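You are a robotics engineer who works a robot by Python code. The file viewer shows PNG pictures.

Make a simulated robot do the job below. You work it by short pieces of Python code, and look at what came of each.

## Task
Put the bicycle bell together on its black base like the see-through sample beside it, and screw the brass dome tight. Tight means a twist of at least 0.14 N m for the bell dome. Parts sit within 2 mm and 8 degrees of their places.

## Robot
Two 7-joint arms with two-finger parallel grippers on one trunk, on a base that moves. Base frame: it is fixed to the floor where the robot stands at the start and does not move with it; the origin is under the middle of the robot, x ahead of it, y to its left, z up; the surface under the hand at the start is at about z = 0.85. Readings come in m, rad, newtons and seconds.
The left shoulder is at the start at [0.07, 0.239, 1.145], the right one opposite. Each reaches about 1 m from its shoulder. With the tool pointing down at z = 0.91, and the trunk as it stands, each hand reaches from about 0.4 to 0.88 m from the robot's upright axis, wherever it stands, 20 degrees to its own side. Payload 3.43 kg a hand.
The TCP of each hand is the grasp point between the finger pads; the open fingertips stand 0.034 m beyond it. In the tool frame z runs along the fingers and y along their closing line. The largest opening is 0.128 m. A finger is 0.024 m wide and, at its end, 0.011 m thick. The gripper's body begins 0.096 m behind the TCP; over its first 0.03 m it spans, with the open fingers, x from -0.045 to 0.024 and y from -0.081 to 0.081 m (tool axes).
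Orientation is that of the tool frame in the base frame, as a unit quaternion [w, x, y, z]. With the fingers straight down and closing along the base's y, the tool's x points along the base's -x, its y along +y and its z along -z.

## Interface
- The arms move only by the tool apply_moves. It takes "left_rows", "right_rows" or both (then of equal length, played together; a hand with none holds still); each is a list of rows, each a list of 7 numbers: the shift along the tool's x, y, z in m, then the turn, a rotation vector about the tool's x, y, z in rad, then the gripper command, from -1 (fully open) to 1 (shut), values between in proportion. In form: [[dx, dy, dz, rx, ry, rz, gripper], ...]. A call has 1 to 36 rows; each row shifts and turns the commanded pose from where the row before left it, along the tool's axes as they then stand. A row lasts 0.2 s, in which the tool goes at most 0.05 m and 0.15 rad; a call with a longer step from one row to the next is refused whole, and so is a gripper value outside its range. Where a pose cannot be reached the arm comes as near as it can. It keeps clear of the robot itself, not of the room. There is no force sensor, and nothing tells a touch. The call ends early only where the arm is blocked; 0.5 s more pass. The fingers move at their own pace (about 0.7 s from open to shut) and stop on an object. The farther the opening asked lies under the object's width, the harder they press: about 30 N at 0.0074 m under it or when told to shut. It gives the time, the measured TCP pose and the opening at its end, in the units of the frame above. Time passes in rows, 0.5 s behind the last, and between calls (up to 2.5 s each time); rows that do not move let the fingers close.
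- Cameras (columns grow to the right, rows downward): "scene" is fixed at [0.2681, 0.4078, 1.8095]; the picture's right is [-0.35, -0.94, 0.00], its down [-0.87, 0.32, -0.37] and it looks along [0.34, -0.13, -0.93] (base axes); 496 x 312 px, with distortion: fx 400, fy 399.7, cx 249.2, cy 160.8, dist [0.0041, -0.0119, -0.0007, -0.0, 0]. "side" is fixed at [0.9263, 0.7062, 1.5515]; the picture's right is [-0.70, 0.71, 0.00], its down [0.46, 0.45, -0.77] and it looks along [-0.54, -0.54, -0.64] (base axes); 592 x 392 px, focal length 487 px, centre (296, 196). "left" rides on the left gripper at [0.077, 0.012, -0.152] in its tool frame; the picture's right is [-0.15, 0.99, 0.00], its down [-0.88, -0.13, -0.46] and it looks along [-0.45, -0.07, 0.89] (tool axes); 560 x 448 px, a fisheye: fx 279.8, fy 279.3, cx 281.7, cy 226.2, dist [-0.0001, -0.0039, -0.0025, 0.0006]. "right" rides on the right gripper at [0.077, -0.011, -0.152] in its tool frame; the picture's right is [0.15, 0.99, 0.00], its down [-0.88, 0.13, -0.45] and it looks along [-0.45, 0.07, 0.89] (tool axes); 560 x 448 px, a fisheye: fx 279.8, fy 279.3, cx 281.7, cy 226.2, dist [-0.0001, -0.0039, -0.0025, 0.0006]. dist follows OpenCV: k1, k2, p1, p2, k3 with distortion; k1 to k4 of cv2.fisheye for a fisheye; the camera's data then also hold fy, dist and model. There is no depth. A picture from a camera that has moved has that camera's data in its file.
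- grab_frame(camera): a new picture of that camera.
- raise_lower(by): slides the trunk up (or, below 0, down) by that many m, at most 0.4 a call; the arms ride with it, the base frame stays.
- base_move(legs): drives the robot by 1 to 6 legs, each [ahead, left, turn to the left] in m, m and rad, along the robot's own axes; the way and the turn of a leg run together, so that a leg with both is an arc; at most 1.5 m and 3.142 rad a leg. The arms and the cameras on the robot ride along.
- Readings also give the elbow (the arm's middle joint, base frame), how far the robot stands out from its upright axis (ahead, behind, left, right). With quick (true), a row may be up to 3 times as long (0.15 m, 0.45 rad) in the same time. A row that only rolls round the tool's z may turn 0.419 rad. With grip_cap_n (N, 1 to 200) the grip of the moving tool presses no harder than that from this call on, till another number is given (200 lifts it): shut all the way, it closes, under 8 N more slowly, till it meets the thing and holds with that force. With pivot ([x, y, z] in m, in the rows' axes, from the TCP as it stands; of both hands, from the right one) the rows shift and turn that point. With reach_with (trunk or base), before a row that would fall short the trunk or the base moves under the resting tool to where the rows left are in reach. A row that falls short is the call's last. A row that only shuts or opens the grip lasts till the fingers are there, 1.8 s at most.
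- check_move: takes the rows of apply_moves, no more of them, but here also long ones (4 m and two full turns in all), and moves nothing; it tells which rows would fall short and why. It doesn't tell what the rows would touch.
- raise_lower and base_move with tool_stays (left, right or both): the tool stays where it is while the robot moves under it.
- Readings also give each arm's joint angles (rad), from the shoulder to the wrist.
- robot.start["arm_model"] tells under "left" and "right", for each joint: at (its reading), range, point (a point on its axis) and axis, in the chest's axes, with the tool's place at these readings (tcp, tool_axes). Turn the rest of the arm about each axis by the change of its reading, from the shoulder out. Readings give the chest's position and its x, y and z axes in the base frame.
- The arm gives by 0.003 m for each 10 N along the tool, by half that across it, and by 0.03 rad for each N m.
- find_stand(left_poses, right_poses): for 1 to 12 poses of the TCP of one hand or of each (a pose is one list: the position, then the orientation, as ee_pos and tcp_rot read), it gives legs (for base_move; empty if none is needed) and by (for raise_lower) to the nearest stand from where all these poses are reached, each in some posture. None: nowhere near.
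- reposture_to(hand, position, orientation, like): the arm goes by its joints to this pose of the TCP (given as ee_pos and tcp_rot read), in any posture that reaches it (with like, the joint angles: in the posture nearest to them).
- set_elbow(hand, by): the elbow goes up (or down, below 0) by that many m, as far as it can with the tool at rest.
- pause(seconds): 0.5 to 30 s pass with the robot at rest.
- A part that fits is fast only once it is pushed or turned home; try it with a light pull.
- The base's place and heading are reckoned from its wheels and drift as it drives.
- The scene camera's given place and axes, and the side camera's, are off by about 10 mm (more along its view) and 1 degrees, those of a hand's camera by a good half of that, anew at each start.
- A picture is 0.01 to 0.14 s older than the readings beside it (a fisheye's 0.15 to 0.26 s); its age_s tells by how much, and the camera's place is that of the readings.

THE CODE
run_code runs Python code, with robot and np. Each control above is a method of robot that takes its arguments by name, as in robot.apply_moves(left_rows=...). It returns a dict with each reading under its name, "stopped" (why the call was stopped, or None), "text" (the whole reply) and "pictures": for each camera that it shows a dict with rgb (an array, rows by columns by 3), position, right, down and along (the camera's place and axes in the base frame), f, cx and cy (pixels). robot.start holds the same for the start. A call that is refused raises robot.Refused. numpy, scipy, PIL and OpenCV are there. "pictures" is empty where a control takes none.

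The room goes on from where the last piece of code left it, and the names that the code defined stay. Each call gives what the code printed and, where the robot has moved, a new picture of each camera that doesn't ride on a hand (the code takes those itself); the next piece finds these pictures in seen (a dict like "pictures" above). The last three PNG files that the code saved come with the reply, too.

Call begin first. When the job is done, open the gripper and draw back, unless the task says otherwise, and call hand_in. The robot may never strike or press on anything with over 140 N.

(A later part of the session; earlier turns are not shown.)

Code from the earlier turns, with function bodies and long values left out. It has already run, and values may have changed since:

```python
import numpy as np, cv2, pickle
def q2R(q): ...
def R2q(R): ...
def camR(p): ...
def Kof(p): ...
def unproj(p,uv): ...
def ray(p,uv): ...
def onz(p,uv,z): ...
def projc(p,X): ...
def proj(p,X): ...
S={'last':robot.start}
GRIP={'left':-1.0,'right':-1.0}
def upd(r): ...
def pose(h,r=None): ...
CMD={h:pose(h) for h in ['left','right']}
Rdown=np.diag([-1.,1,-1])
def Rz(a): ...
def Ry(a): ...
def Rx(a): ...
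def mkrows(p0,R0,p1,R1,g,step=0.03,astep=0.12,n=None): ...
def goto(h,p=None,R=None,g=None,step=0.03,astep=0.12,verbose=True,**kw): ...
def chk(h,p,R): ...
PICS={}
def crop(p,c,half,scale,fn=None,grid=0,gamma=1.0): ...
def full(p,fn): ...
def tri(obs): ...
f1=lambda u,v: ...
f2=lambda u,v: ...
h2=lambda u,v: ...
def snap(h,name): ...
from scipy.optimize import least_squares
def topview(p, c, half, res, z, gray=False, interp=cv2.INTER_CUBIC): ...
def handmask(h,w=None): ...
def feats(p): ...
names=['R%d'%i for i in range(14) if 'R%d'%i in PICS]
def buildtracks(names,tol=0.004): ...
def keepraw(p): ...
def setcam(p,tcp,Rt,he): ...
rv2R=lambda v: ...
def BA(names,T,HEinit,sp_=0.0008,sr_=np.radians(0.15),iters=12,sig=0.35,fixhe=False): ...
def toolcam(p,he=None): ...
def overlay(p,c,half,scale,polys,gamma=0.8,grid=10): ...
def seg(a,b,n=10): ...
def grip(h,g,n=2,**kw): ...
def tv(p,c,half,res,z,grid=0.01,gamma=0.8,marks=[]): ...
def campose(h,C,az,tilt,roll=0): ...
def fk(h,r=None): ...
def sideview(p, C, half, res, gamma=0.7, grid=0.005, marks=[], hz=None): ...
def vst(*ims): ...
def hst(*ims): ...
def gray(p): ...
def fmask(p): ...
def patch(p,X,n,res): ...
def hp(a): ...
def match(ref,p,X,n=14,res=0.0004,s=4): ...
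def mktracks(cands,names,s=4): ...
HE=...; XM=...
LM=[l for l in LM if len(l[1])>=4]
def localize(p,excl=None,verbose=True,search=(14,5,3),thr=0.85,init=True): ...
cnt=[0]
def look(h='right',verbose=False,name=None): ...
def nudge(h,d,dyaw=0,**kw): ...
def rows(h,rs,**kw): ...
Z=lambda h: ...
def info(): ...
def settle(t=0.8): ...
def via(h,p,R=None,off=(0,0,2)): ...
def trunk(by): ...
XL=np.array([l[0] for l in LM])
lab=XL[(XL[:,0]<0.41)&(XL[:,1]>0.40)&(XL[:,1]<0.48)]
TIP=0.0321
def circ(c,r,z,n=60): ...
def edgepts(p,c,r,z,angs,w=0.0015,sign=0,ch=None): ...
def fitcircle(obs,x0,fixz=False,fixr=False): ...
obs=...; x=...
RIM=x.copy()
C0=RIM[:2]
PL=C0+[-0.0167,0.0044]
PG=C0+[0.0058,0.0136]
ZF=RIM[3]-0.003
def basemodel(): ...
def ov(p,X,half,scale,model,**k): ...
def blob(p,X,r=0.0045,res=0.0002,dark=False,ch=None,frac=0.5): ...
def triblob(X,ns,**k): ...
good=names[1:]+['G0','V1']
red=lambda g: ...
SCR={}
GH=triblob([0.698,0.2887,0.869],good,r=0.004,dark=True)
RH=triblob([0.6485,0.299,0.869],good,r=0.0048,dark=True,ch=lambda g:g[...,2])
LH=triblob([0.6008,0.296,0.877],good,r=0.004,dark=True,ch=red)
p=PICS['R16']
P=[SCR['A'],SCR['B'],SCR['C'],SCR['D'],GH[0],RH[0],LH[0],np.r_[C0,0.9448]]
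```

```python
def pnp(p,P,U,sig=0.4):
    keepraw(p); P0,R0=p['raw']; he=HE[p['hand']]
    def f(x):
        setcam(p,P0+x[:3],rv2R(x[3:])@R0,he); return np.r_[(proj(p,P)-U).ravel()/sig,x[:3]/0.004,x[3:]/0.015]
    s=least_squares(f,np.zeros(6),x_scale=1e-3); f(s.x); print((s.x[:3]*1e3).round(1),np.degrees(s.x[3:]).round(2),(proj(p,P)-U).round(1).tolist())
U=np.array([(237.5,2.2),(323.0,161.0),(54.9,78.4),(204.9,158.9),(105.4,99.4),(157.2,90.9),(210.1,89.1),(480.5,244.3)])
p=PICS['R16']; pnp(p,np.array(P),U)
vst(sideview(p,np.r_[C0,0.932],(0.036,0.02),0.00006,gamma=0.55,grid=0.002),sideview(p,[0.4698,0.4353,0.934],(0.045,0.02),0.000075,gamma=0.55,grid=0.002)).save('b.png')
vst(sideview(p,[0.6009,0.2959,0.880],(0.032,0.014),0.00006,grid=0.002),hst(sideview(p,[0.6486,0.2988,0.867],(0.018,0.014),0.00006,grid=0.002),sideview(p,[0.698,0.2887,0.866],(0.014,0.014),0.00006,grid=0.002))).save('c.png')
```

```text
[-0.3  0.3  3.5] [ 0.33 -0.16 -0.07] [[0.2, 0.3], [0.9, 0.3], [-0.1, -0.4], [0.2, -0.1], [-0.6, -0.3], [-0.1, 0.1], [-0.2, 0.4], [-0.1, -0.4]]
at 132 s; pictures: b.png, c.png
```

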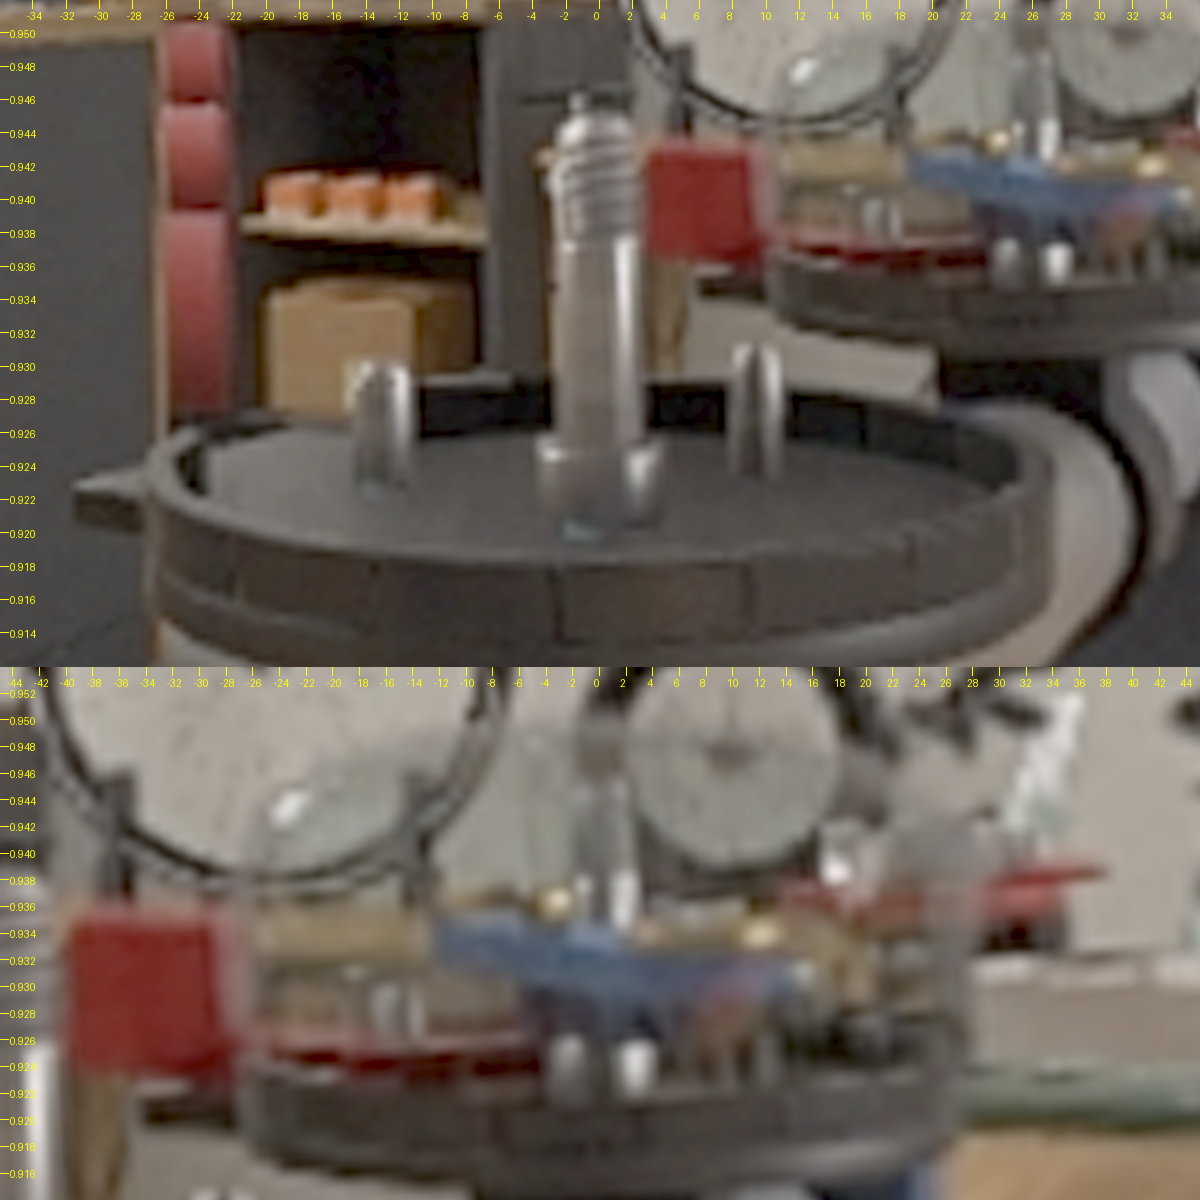

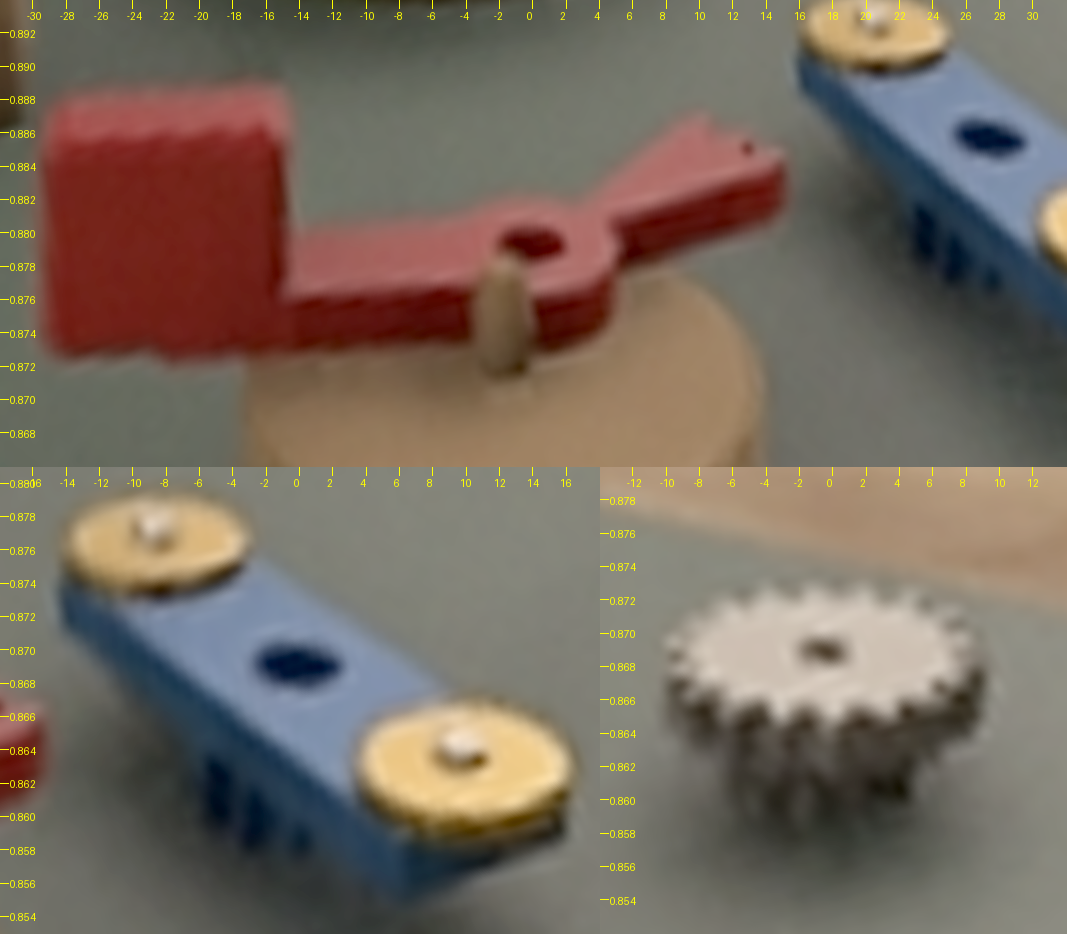

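```python
x=np.array([0.46276,0.3261,0.0271,0.9245]); RIM,m=fitcircle(obs,x,fixz=True); RIM[3]=0.9245; print(RIM,m)
C0=RIM[:2].copy(); ZF=0.9215
YAW={'right':0.0}
def Ryaw(y): return Rz(y)@Rdown
def go(p=None,yaw=None,h='right',step=0.03,astep=0.14,g=None,st=True,**kw):
    p0,R0=CMD[h]; p=p0 if p is None else np.array(p,float); y0=YAW[h]; yaw=y0 if yaw is None else yaw
    if g is not None: GRIP[h]=g
    n=max(1,int(np.ceil(max(np.linalg.norm(p-p0)/step,np.radians(abs(yaw-y0))/astep)-1e-9)))
    rs=[];pa,Ra=p0,R0; Rb=Rz(-y0)@R0
    for i in range(1,n+1):
        pb=p0+(p-p0)*i/n; Rn=Rz(y0+(yaw-y0)*i/n)@Rb; rs+=mkrows(pa,Ra,pb,Rn,GRIP[h],n=1); pa,Ra=pb,Rn
    if kw.pop('check',False): return robot.check_move(**{h+'_rows':rs})['text']
    for i in range(0,n,36):
        r=rows(h,rs[i:i+36],**kw)
        if r['stopped']: return r
    CMD[h]=(pa,Ra); YAW[h]=yaw
    if st: settle()
    return r
gw=lambda w:1-2*w/0.128
go([0.58,0.31,1.0])
print(go([0.58,0.31,1.0],-215,check=True))
r=go([0.58,0.31,1.0],-215,g=gw(0.024)); print(r['right_joint angles'],fk('right')[3]); look()
r=go([0.5804,0.3103,0.935],step=0.02); p=look(verbose=True); full(p,'a.png')
tv(p,(0.595,0.302),(0.032,0.032),0.00007,0.8795,grid=0.005).save('b.png')
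```

```text
[0.4627 0.3257 0.0272 0.9245] 0.21111944084607065
every row is in reach
[2.225, 0.386, -2.21, 1.855, -1.037, 1.119, 1.752] [0.4227 0.0392 1.3704]
V50 true [ 580.27  309.6  1001.41] true-cmd [ 0.27 -0.4   1.41] [ 0.17 -0.01  0.01] w 0.024
loc n=10 med=0.31 tcp [0.5791 0.3108 0.9373] d mm [-0.8 -1.   0.6] deg [ 0.21  0.01 -0.08] sd [0.19 0.26 0.18]
V51 true [579.08 310.76 937.3 ] true-cmd [-1.32  0.46  2.3 ] [ 0.09 -0.01 -0.02] w 0.024
at 143 s; pictures: scene, side, a.png, b.png
```

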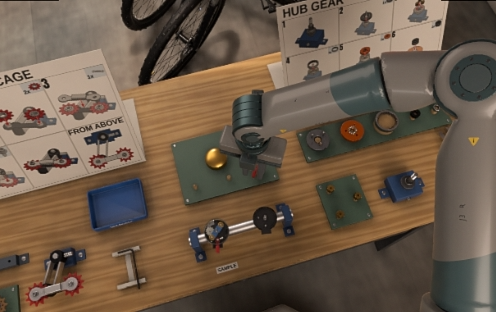

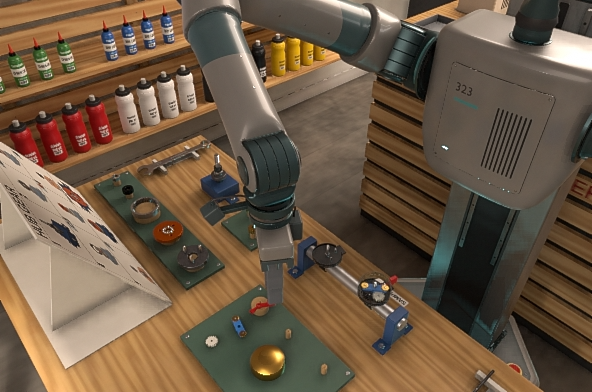

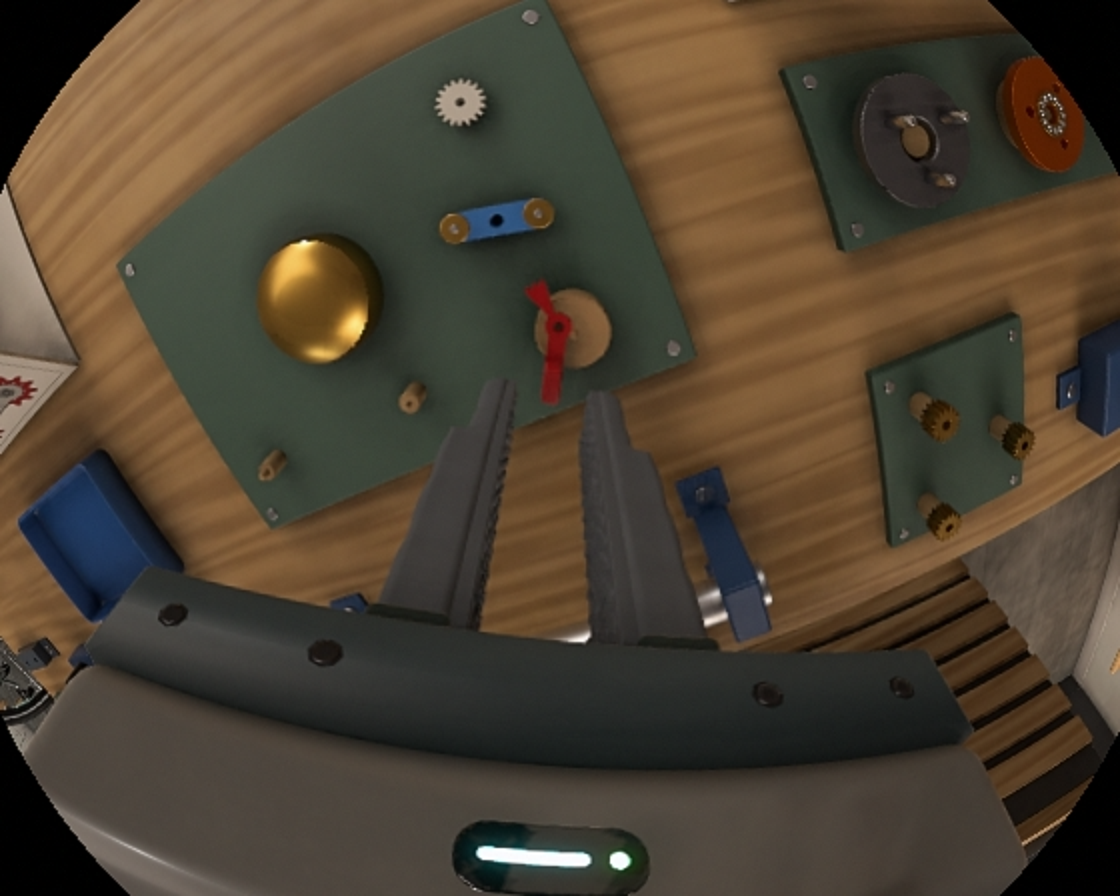

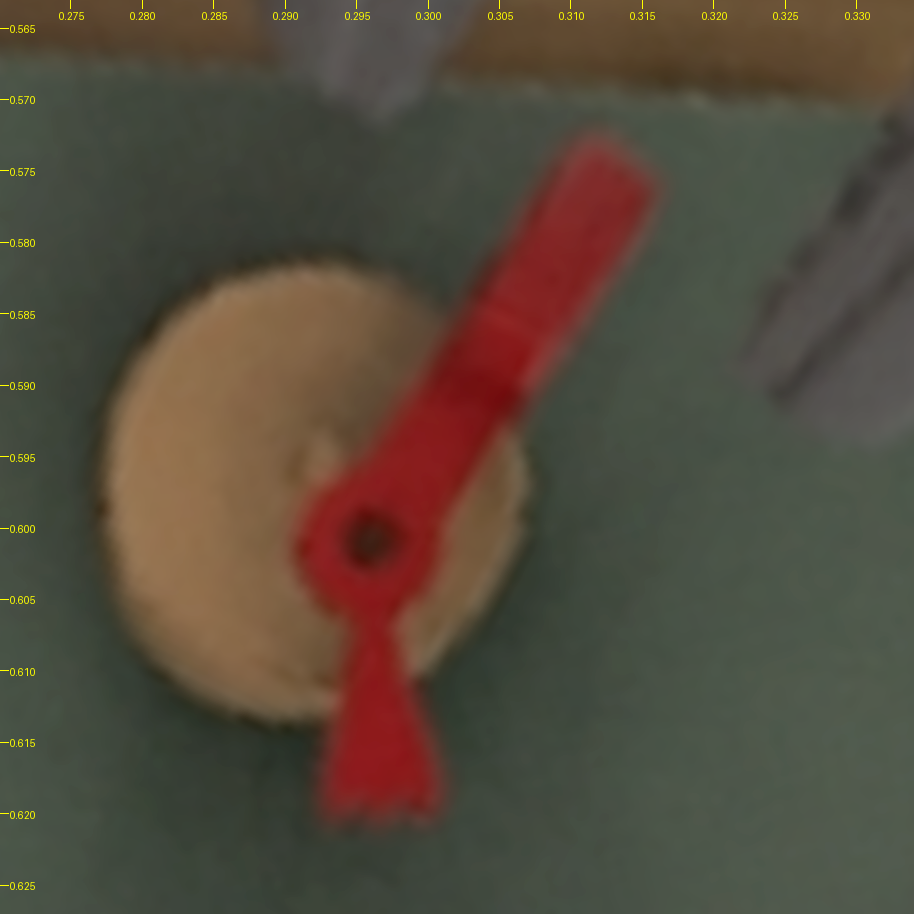

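```python
for k,X in SCR.items(): LM.append((X,[n for n in good if blob(n,X,ch=red) is not None and n[0]=='R']))
FC=np.array([-0.0006,-0.0004,TIP])
OFF={'right':np.zeros(3)}
def tip(p): return p['T'][0]+p['T'][1]@FC
def lk(**k):
    p=look(**k); OFF['right']=p['T'][0]-CMD['right'][0]; print('    tip',(tip(p)*1e3).round(2)); return p
def tipto(X,yaw=None,step=0.01,**k):
    yaw=YAW['right'] if yaw is None else yaw
    return go(np.array(X)-Ryaw(yaw)@FC-OFF['right'],yaw,step=step,**k)
hd=np.array([-np.cos(np.radians(34.1)),np.sin(np.radians(34.1)),0])
G1=np.r_[LH[0][:2],0.8802]+0.025*hd
p=lk(verbose=True)
tipto(G1+[0,0,0.010],-214.1); p=lk()
tipto(G1); p=lk(); print(G1*1e3)
crop(p,(276,190),50,10,'a.png',grid=10)
```

```text
loc n=13 med=0.27 tcp [0.5791 0.3106 0.9374] d mm [-0.8 -1.1  0.7] deg [ 0.21 -0.03 -0.1 ] sd [0.16 0.21 0.14]
V52 true [579.14 310.64 937.36] true-cmd [-1.26  0.34  2.36] [ 0.09 -0.05 -0.04] w 0.024
    tip [578.91 311.36 905.26]
V53 true [581.06 308.82 921.41] true-cmd [-0.68 -0.13  1.47] [ 0.27  0.09 -0.04] w 0.024
    tip [580.74 309.64 889.31]
V54 true [580.43 308.41 912.05] true-cmd [-0.73 -1.01  1.22] [ 0.21  0.   -0.05] w 0.024
    tip [580.15 309.2  879.95]
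[580.2079 309.9569 880.2   ]
at 146 s; pictures: scene, side, a.png
```

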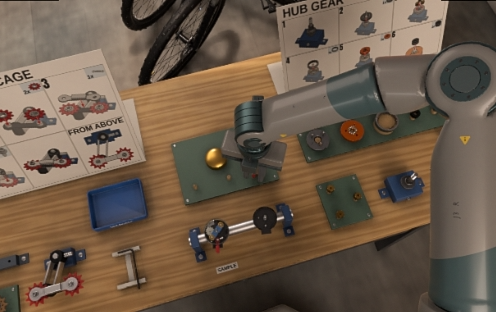

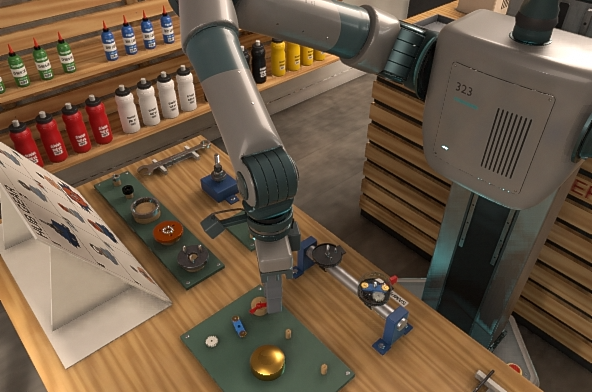

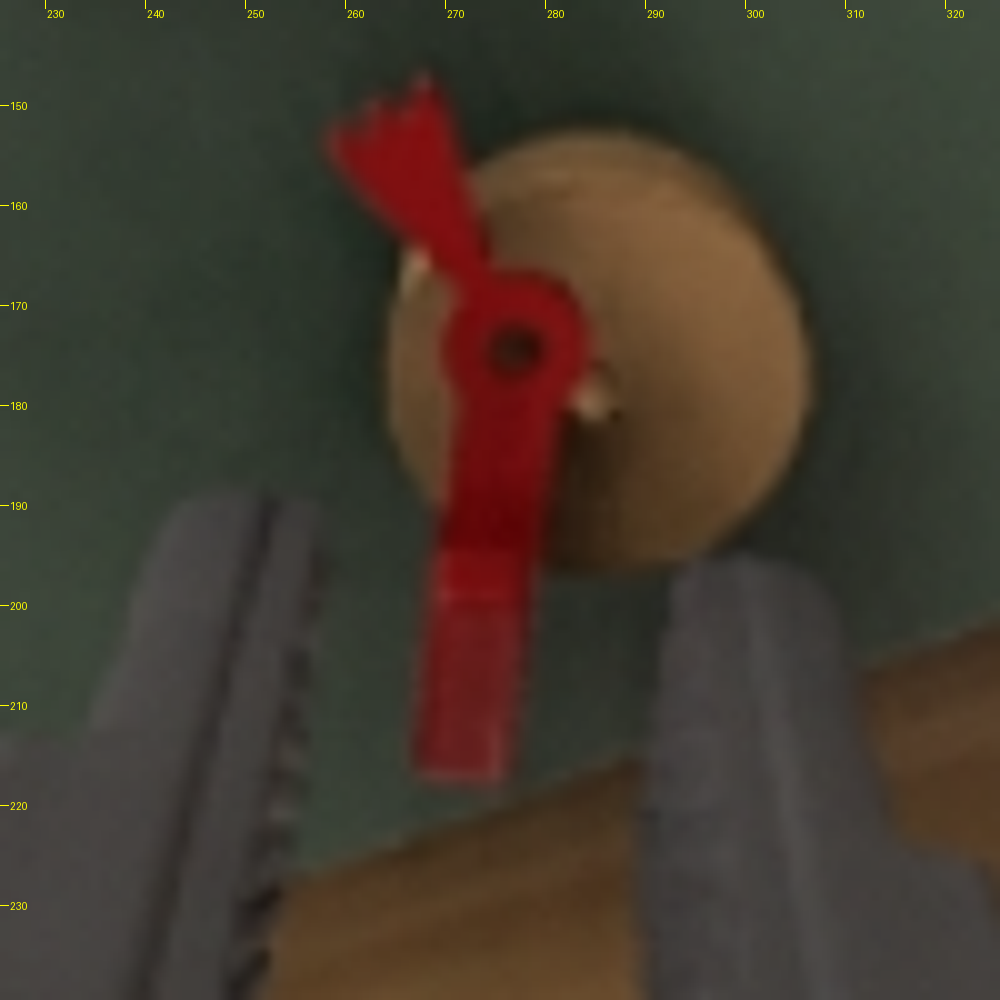

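```python
def servo(X,yaw=None,tol=0.0003,tolz=0.0005,n=5,off=(0,0,1.5),meas=None):
    meas=meas or tip; p=PICS['V%d'%cnt[0]]
    if yaw is not None and yaw!=YAW['right']: go(None,yaw); p=lk()
    for i in range(n):
        e=np.array(X)-meas(p)
        if np.linalg.norm(e[:2])<tol and abs(e[2])<tolz: break
        via('right',CMD['right'][0]+e*(1 if np.linalg.norm(e)>0.0015 else 0.7),off=off); p=lk()
    print('servo err mm',((np.array(X)-meas(p))*1e3).round(2)); return p
p=servo(G1)
GRIP['right']=1; r=rows('right',[Z('right')],grip_cap_n=7); settle(1.5); print(S['last']['right_width'])
p=lk(name='held1'); crop(p,(276,190),50,10,'a.png',grid=10)
```

```text
V55 true [581.17 309.57 912.29] true-cmd [-0.03 -0.39  1.28] [ 0.27  0.08 -0.02] w 0.024
    tip [580.85 310.39 880.19]
V56 true [580.24 309.24 912.6 ] true-cmd [-0.5  -0.41  1.59] [ 0.22  0.05 -0.03] w 0.024
    tip [579.94 310.03 880.51]
servo err mm [ 0.27 -0.08 -0.31]
0.0062
held1 true [580.85 309.45 912.4 ] true-cmd [ 0.1  -0.2   1.39] [ 0.31 -0.09 -0.02] w 0.0062
    tip [580.63 310.29 880.3 ]
at 153 s; pictures: scene, side, a.png
```

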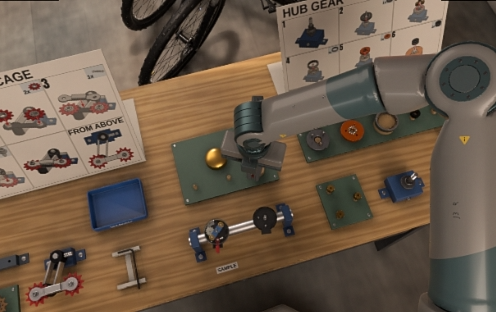

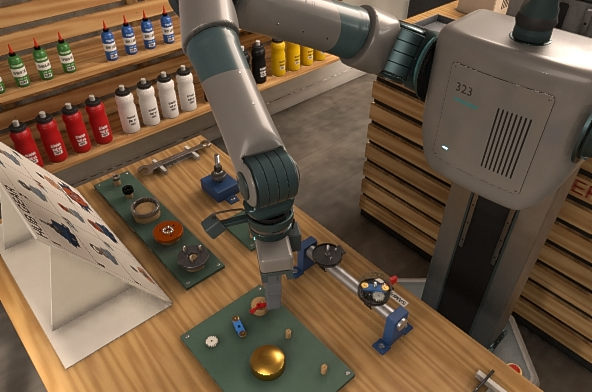

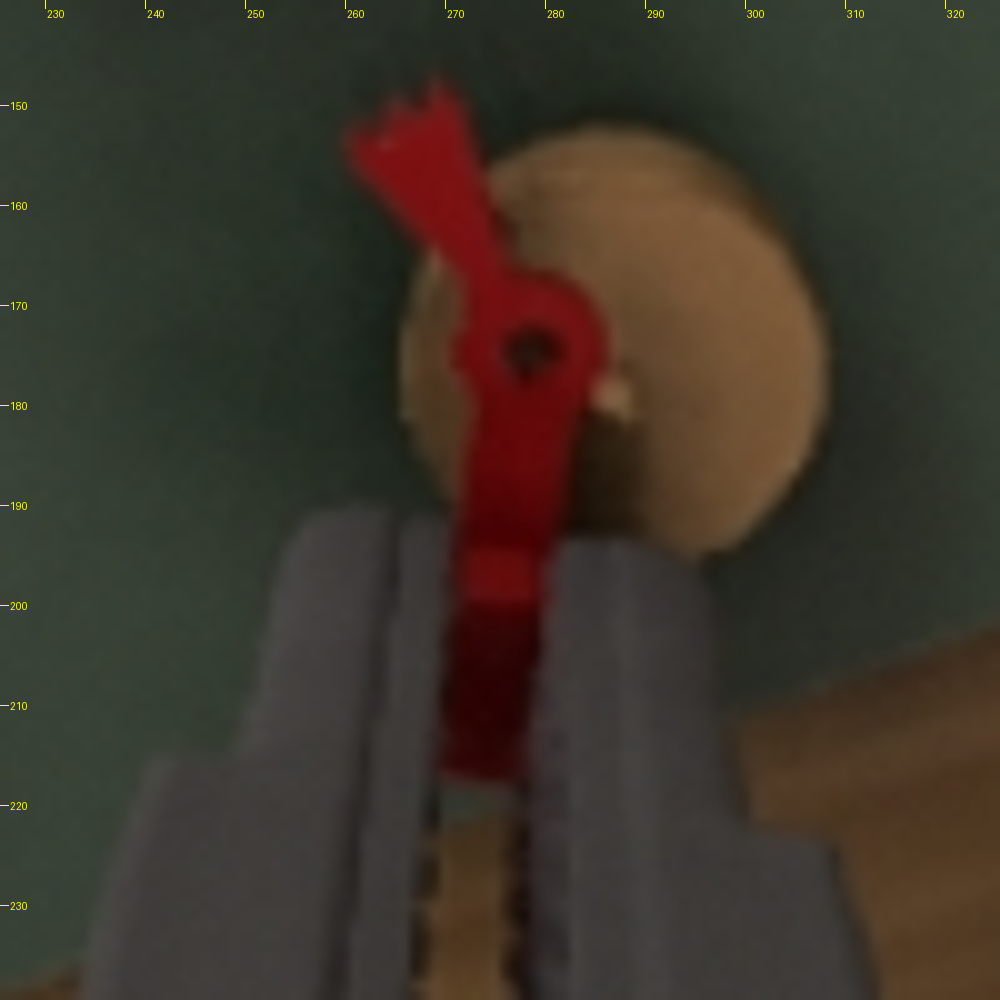

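```python
p=PICS['held1']
def blobraw(p,X,**k):
    m=p.get('mask'); p['mask']=np.full((448,560),255,np.uint8)
    try: return blob(p,X,**k)
    finally:
        if m is None: del p['mask']
        else: p['mask']=m
uvh=blobraw(p,LH[0],r=0.004,dark=True,ch=red); Xh=onz(p,uvh,0.8795); print(uvh,Xh)
HELD=p['T'][1].T@(Xh-p['T'][0]); print('hole top in tool',HELD)
go(CMD['right'][0]+[0,0,0.012],step=0.003); go(CMD['right'][0]+[0,0,0.07],step=0.015)
p=lk(); print(blobraw(p,p['T'][0]+p['T'][1]@HELD,r=0.004,ch=lambda g:g[...,1]))
crop(p,(276,190),50,10,'a.png',grid=10)
```

```text
[278.663  174.9571] [0.6008 0.2961 0.8795]
hole top in tool [0.0241 0.     0.0329]
V58 true [580.85 309.25 994.1 ] true-cmd [ 0.11 -0.4   1.08] [ 0.31 -0.17 -0.06] w 0.006
    tip [580.68 310.09 962.  ]
[278.8875 174.2123]
at 157 s; pictures: scene, side, a.png
```

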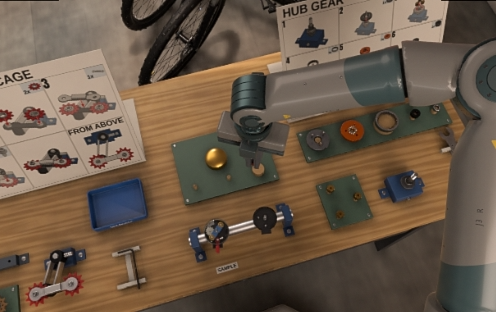

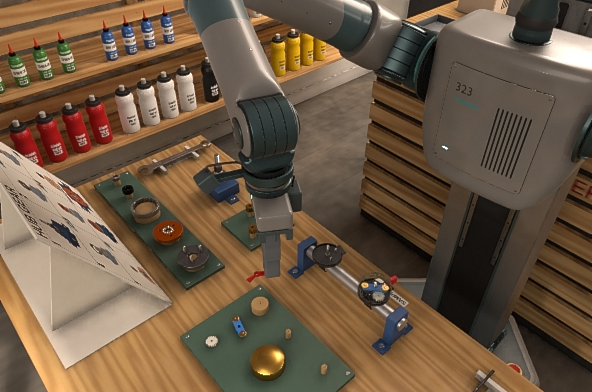

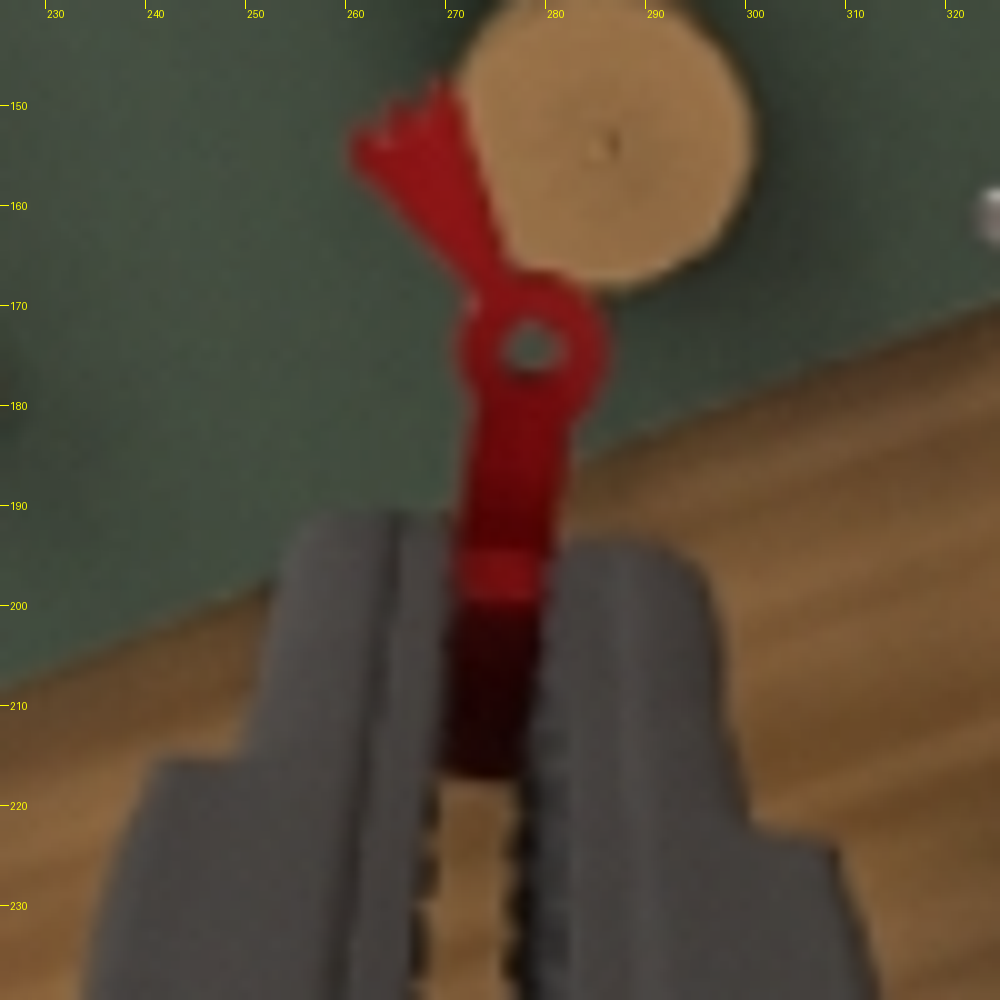

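```python
PL=C0+[-0.0167,0.0045]; PG=C0+[0.0058,0.0137]
held=lambda p:p['T'][0]+p['T'][1]@HELD
def heldto(X,yaw=None,step=0.01,**k):
    yaw=YAW['right'] if yaw is None else yaw
    return go(np.array(X)-Ryaw(yaw)@HELD-OFF['right'],yaw,step=step,**k)
go(CMD['right'][0]+[0,0,0.02])
print(heldto(np.r_[PL,0.98],-194.6,step=0.02,check=True))
r=heldto(np.r_[PL,0.98],-194.6,step=0.02); print(r['right_joint angles']); p=lk(verbose=True); PICS['hov1']=p
heldto(np.r_[PL,0.950]); p=lk(verbose=True); print(held(p)*1e3,PL*1e3)
full(p,'a.png')
def basemodel():
    return [(circ(C0,RIM[2],RIM[3]),'lime'),(circ(PL,0.00175,ZF),'cyan'),(circ(PL,0.00175,ZF+0.0075),'cyan'),(circ(PG,0.0015,ZF),'cyan'),(circ(PG,0.0015,ZF+0.008),'cyan'),(circ(C0,0.0038,ZF),'yellow'),(circ(C0,0.0038,ZF+0.0037),'yellow'),(circ(C0,0.0026,ZF+0.0228),'yellow')]
hst(ov('hov1',[0.458,0.331,0.925],36,9,basemodel(),gamma=0.6),ov(p,[0.458,0.331,0.925],36,9,basemodel(),gamma=0.6)).save('b.png')
```

```text
every row is in reach
[2.297, 0.417, -2.033, 2.297, -1.11, 1.079, 1.857]
loc n=92 med=0.21 tcp [0.4223 0.3348 1.012 ] d mm [ 0.3  0.7 -0.7] deg [ 0.1  -0.14  0.04] sd [0.18 0.1  0.1 ]
V59 true [ 422.26  334.79 1012.02] true-cmd [-0.37 -1.91  0.25] [ 0.11 -0.04 -0.07] w 0.006
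    tip [421.8  335.39 979.93]
loc n=85 med=0.22 tcp [0.4227 0.3373 0.9828] d mm [-0.3  0.4 -0.2] deg [ 0.03 -0.05 -0.06] sd [0.13 0.09 0.09]
V60 true [422.72 337.3  982.84] true-cmd [-0.39 -0.91  0.24] [ 0.28 -0.46 -0.03] w 0.006
    tip [422.5  337.99 950.74]
[446.2567 331.3731 950.1441] [446.0107 330.2295]
at 164 s; pictures: scene, side, a.png, b.png
```

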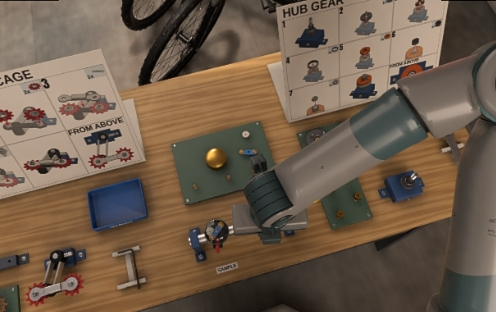

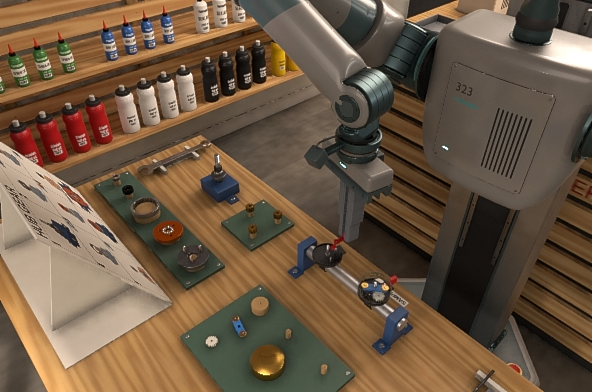

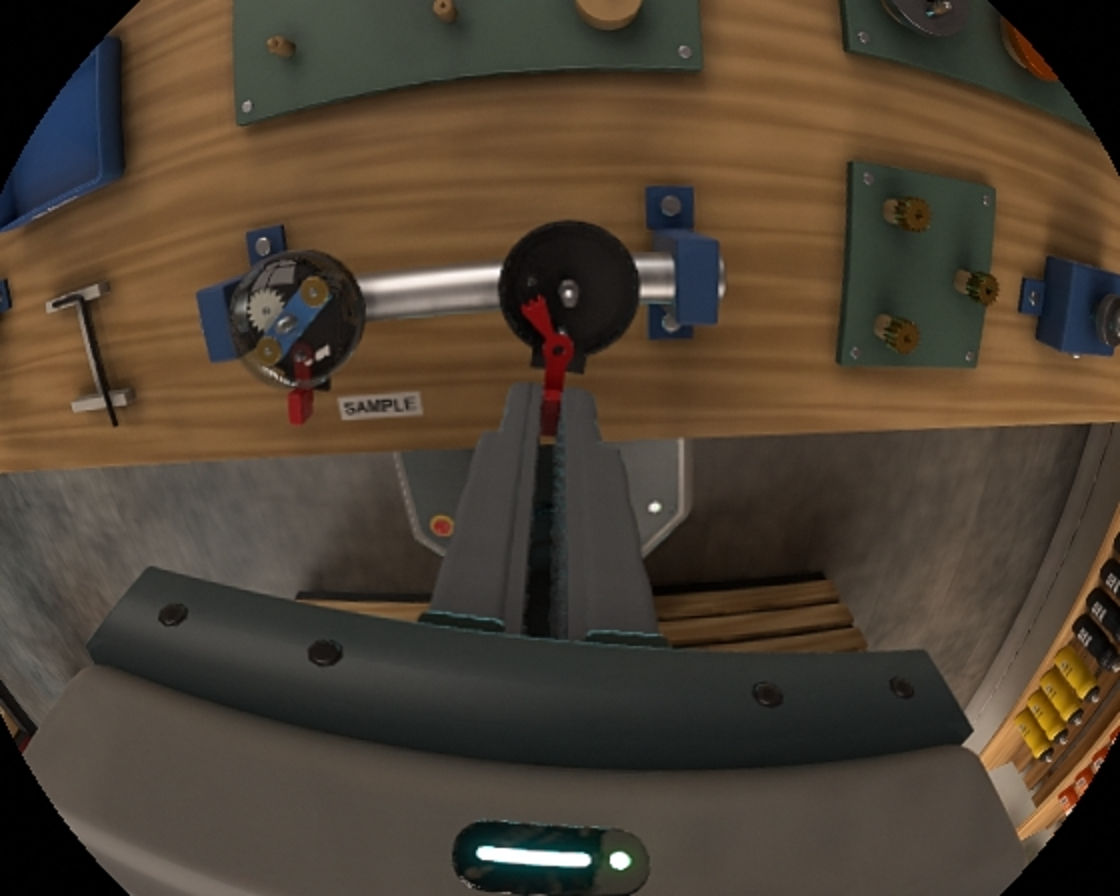

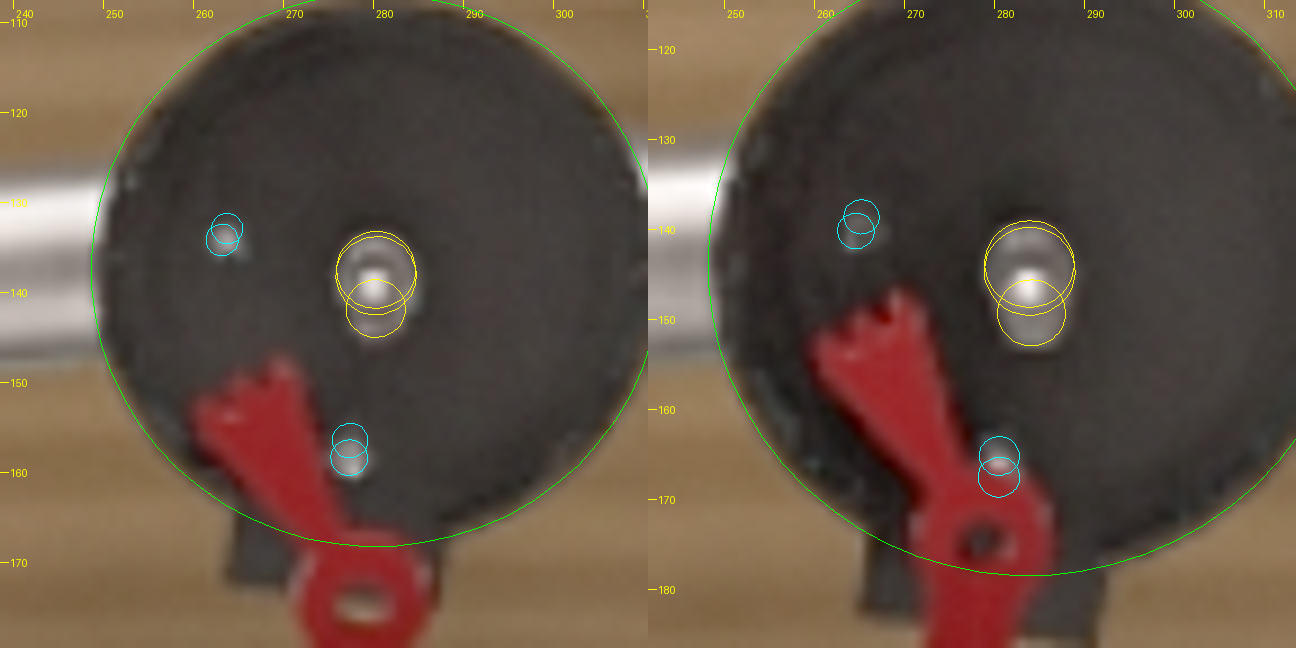

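```python
PL=PL-[0.0001,0.0001]
heldto(np.r_[PL,0.9365],step=0.005); p=lk(); print(held(p)*1e3)
p=servo(np.r_[PL,0.9345],meas=held,tol=0.00025,n=7)
hst(crop(p,(278,172),26,12,grid=10,gamma=0.6),ov(p,np.r_[PL,0.93],26,12,basemodel(),gamma=0.6)).save('a.png')
```

```text
V61 true [422.48 336.37 969.99] true-cmd [-0.54 -0.75  0.87] [ 0.26 -0.5  -0.03] w 0.006
    tip [422.28 337.05 937.89]
[446.0399 330.4342 937.3138]
V62 true [422.61 336.65 968.01] true-cmd [-0.28 -0.16  1.7 ] [ 0.25 -0.51 -0.02] w 0.006
    tip [422.42 337.33 935.91]
V63 true [422.69 336.5  966.34] true-cmd [-0.02  0.1   0.61] [ 0.25 -0.49 -0.02] w 0.006
    tip [422.48 337.17 934.23]
V64 true [422.47 335.83 967.75] true-cmd [ 0.   -0.26  1.43] [ 0.26 -0.52 -0.03] w 0.006
    tip [422.28 336.52 935.65]
V65 true [423.   336.12 967.34] true-cmd [ 0.62 -0.13  1.42] [ 0.26 -0.43 -0.01] w 0.006
    tip [422.77 336.8  935.24]
V66 true [421.87 335.88 966.93] true-cmd [-0.08 -0.33  1.1 ] [ 0.25 -0.45 -0.02] w 0.006
    tip [421.64 336.56 934.83]
V67 true [422.08 336.18 967.55] true-cmd [-0.22 -0.16  1.53] [ 0.26 -0.5  -0.03] w 0.006
    tip [421.88 336.86 935.45]
V68 true [422.01 336.   967.04] true-cmd [-0.48 -0.25  1.28] [ 0.26 -0.52 -0.03] w 0.006
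    tip [421.83 336.69 934.94]
servo err mm [0.33 0.06 0.13]
at 178 s; pictures: scene, side, a.png
```

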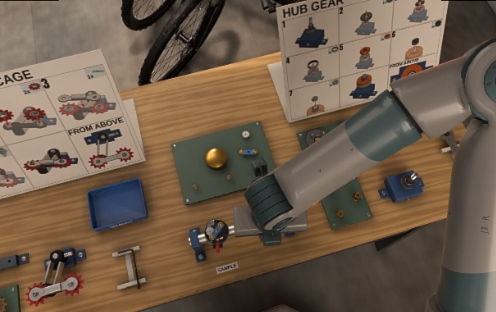

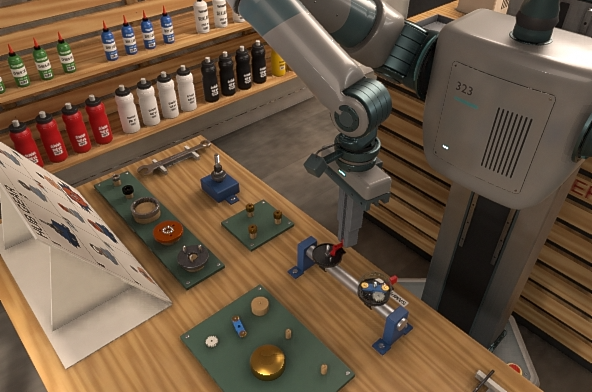

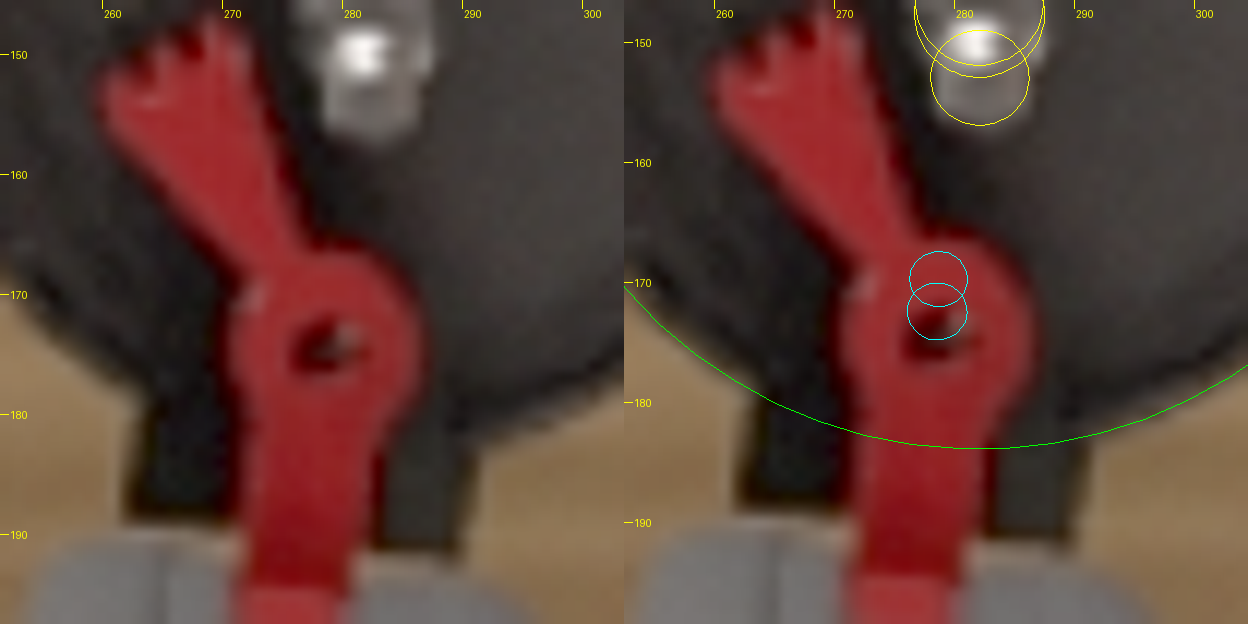

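```python
def down(mm,h='right',step=1.0):
    go(CMD[h][0]-[0,0,mm*1e-3],step=step*1e-3)
down(4); p=lk(); print(held(p)*1e3)
a=crop(p,(278,172),26,12,grid=10,gamma=0.6); a.save('a.png')
```

```text
V69 true [422.39 336.26 962.45] true-cmd [-0.11  0.01  0.68] [ 0.22 -0.46 -0.02] w 0.006
    tip [422.17 336.93 930.35]
[445.9258 330.3119 929.7519]
at 180 s; pictures: scene, side, a.png
```

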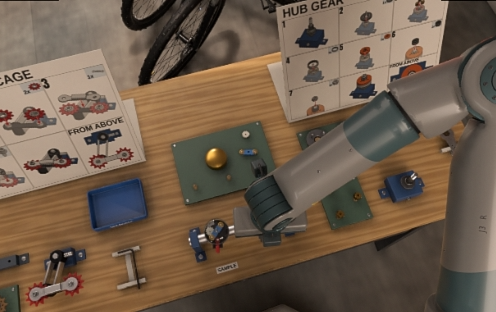

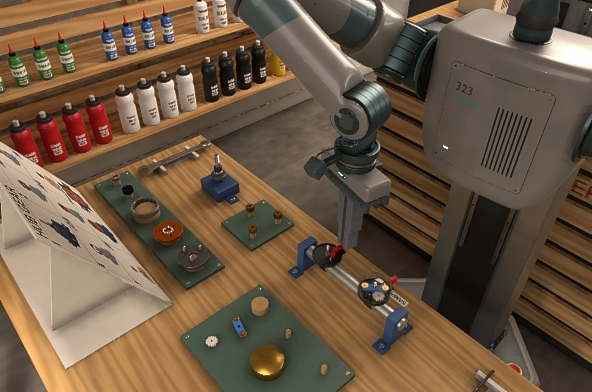

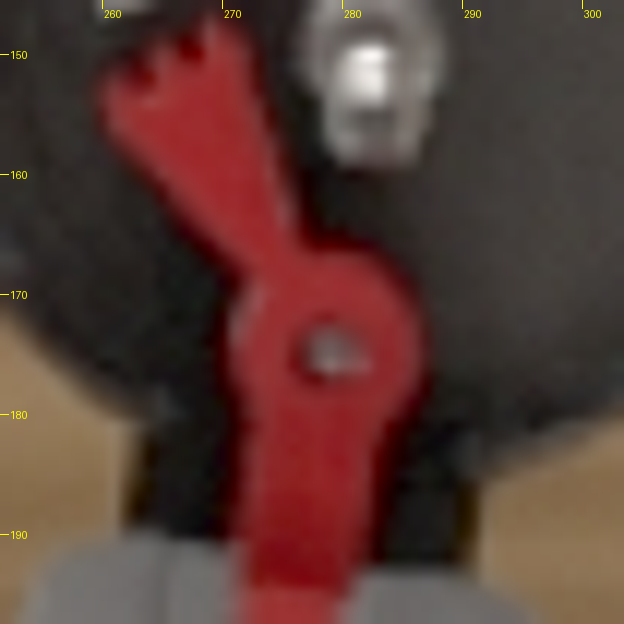

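```python
ims=[]
for d in [3.2,1.0,1.0]:
    down(d); p=lk(); print(held(p)*1e3); ims.append(crop(p,(276,178),(24,34),9,grid=10,gamma=0.6))
    if OFF['right'][2]>0.0022: break
hst(*ims).save('a.png')
```

```text
V70 true [422.28 335.67 959.09] true-cmd [-0.21 -0.58  0.53] [ 0.35 -0.53  0.07] w 0.006
    tip [422.1  336.41 926.99]
[445.8692 329.829  926.4133]
V71 true [422.42 336.01 958.12] true-cmd [-0.08 -0.25  0.55] [ 0.24 -0.38 -0.02] w 0.006
    tip [422.15 336.68 926.02]
[445.9058 330.0677 925.3856]
V72 true [422.43 336.21 957.37] true-cmd [-0.07 -0.05  0.8 ] [ 0.22 -0.53 -0.04] w 0.006
    tip [422.24 336.87 925.27]
[446.0009 330.2444 924.7018]
at 185 s; pictures: scene, side, a.png
```

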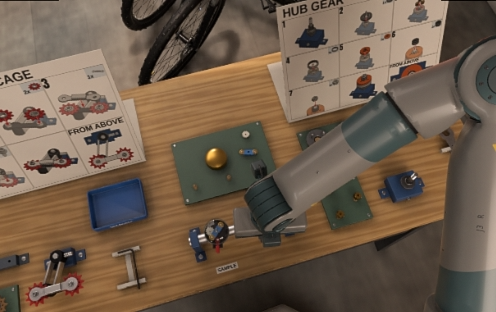

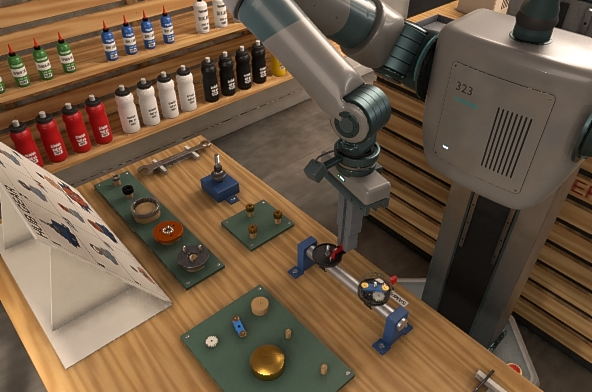

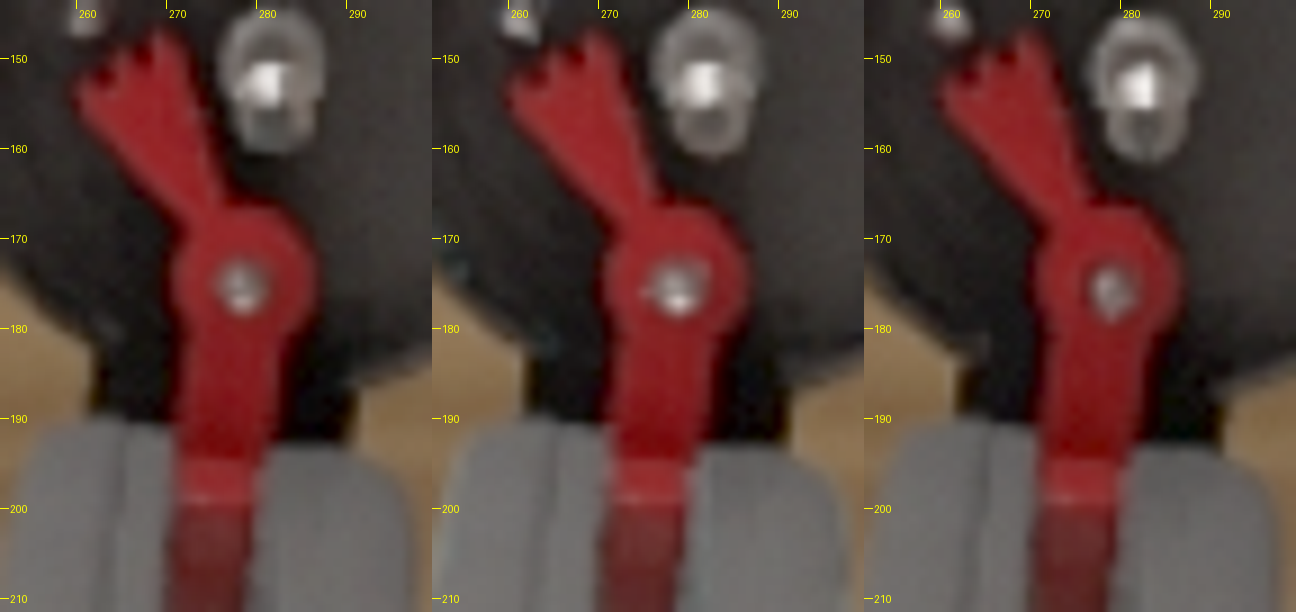

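```python
ims=[]
for d in [1.0,0.8]:
    down(d); p=lk(); print(held(p)*1e3); ims.append(crop(p,(276,178),(24,34),9,grid=10,gamma=0.6))
    if OFF['right'][2]>0.0016: break
hst(*ims).save('a.png')
```

```text
V73 true [422.33 336.25 957.33] true-cmd [-0.16 -0.01  1.76] [ 0.18 -0.64 -0.06] w 0.006
    tip [422.21 336.88 925.23]
[445.9688 330.2527 924.7147]
at 186 s; pictures: scene, side, a.png
```

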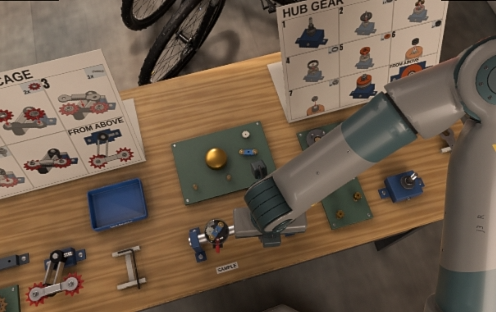

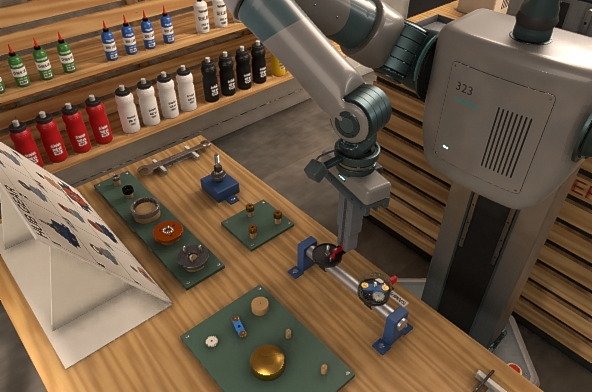

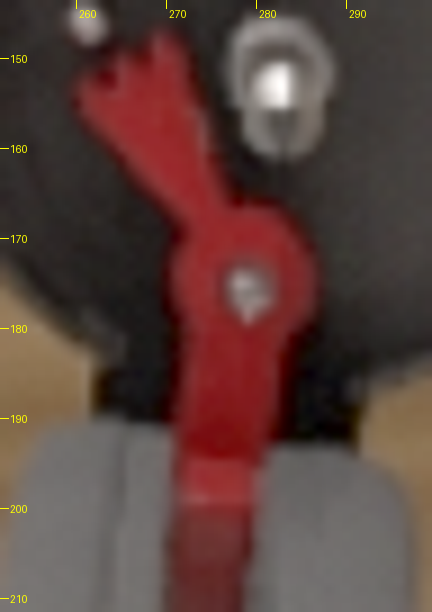

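```python
down(-0.8); GRIP['right']=gw(0.018); rows('right',[Z('right')]*2); settle(); p=lk(); a=crop(p,(276,178),(30,40),9,grid=10,gamma=0.6)
go(CMD['right'][0]+[0,0,0.02],step=0.004); go(CMD['right'][0]+[0,0,0.04],step=0.02)
go([0.535,0.33,1.01],0,g=gw(0.05)); go([0.535,0.33,0.90],step=0.02); p=lk(name='lev_top',verbose=True)
hst(a,tv(p,(0.452,0.329),(0.04,0.032),0.00008,0.9247,grid=0.005,gamma=0.6)).save('a.png')
```

```text
V74 true [422.16 336.68 956.79] true-cmd [-0.34  0.43  0.43] [ 0.1  -0.44 -0.07] w 0.0182
    tip [421.93 337.28 924.69]
loc n=58 med=0.10 tcp [0.5352 0.3293 0.9008] d mm [ 0.5 -0.6  0.1] deg [-0.03 -0.03  0.01] sd [0.04 0.05 0.07]
lev_top true [535.16 329.3  900.81] true-cmd [ 0.16 -0.7   0.81] [-0.11  0.01 -0.04] w 0.0501
    tip [535.75 328.84 868.71]
at 202 s; pictures: scene, side, a.png
```

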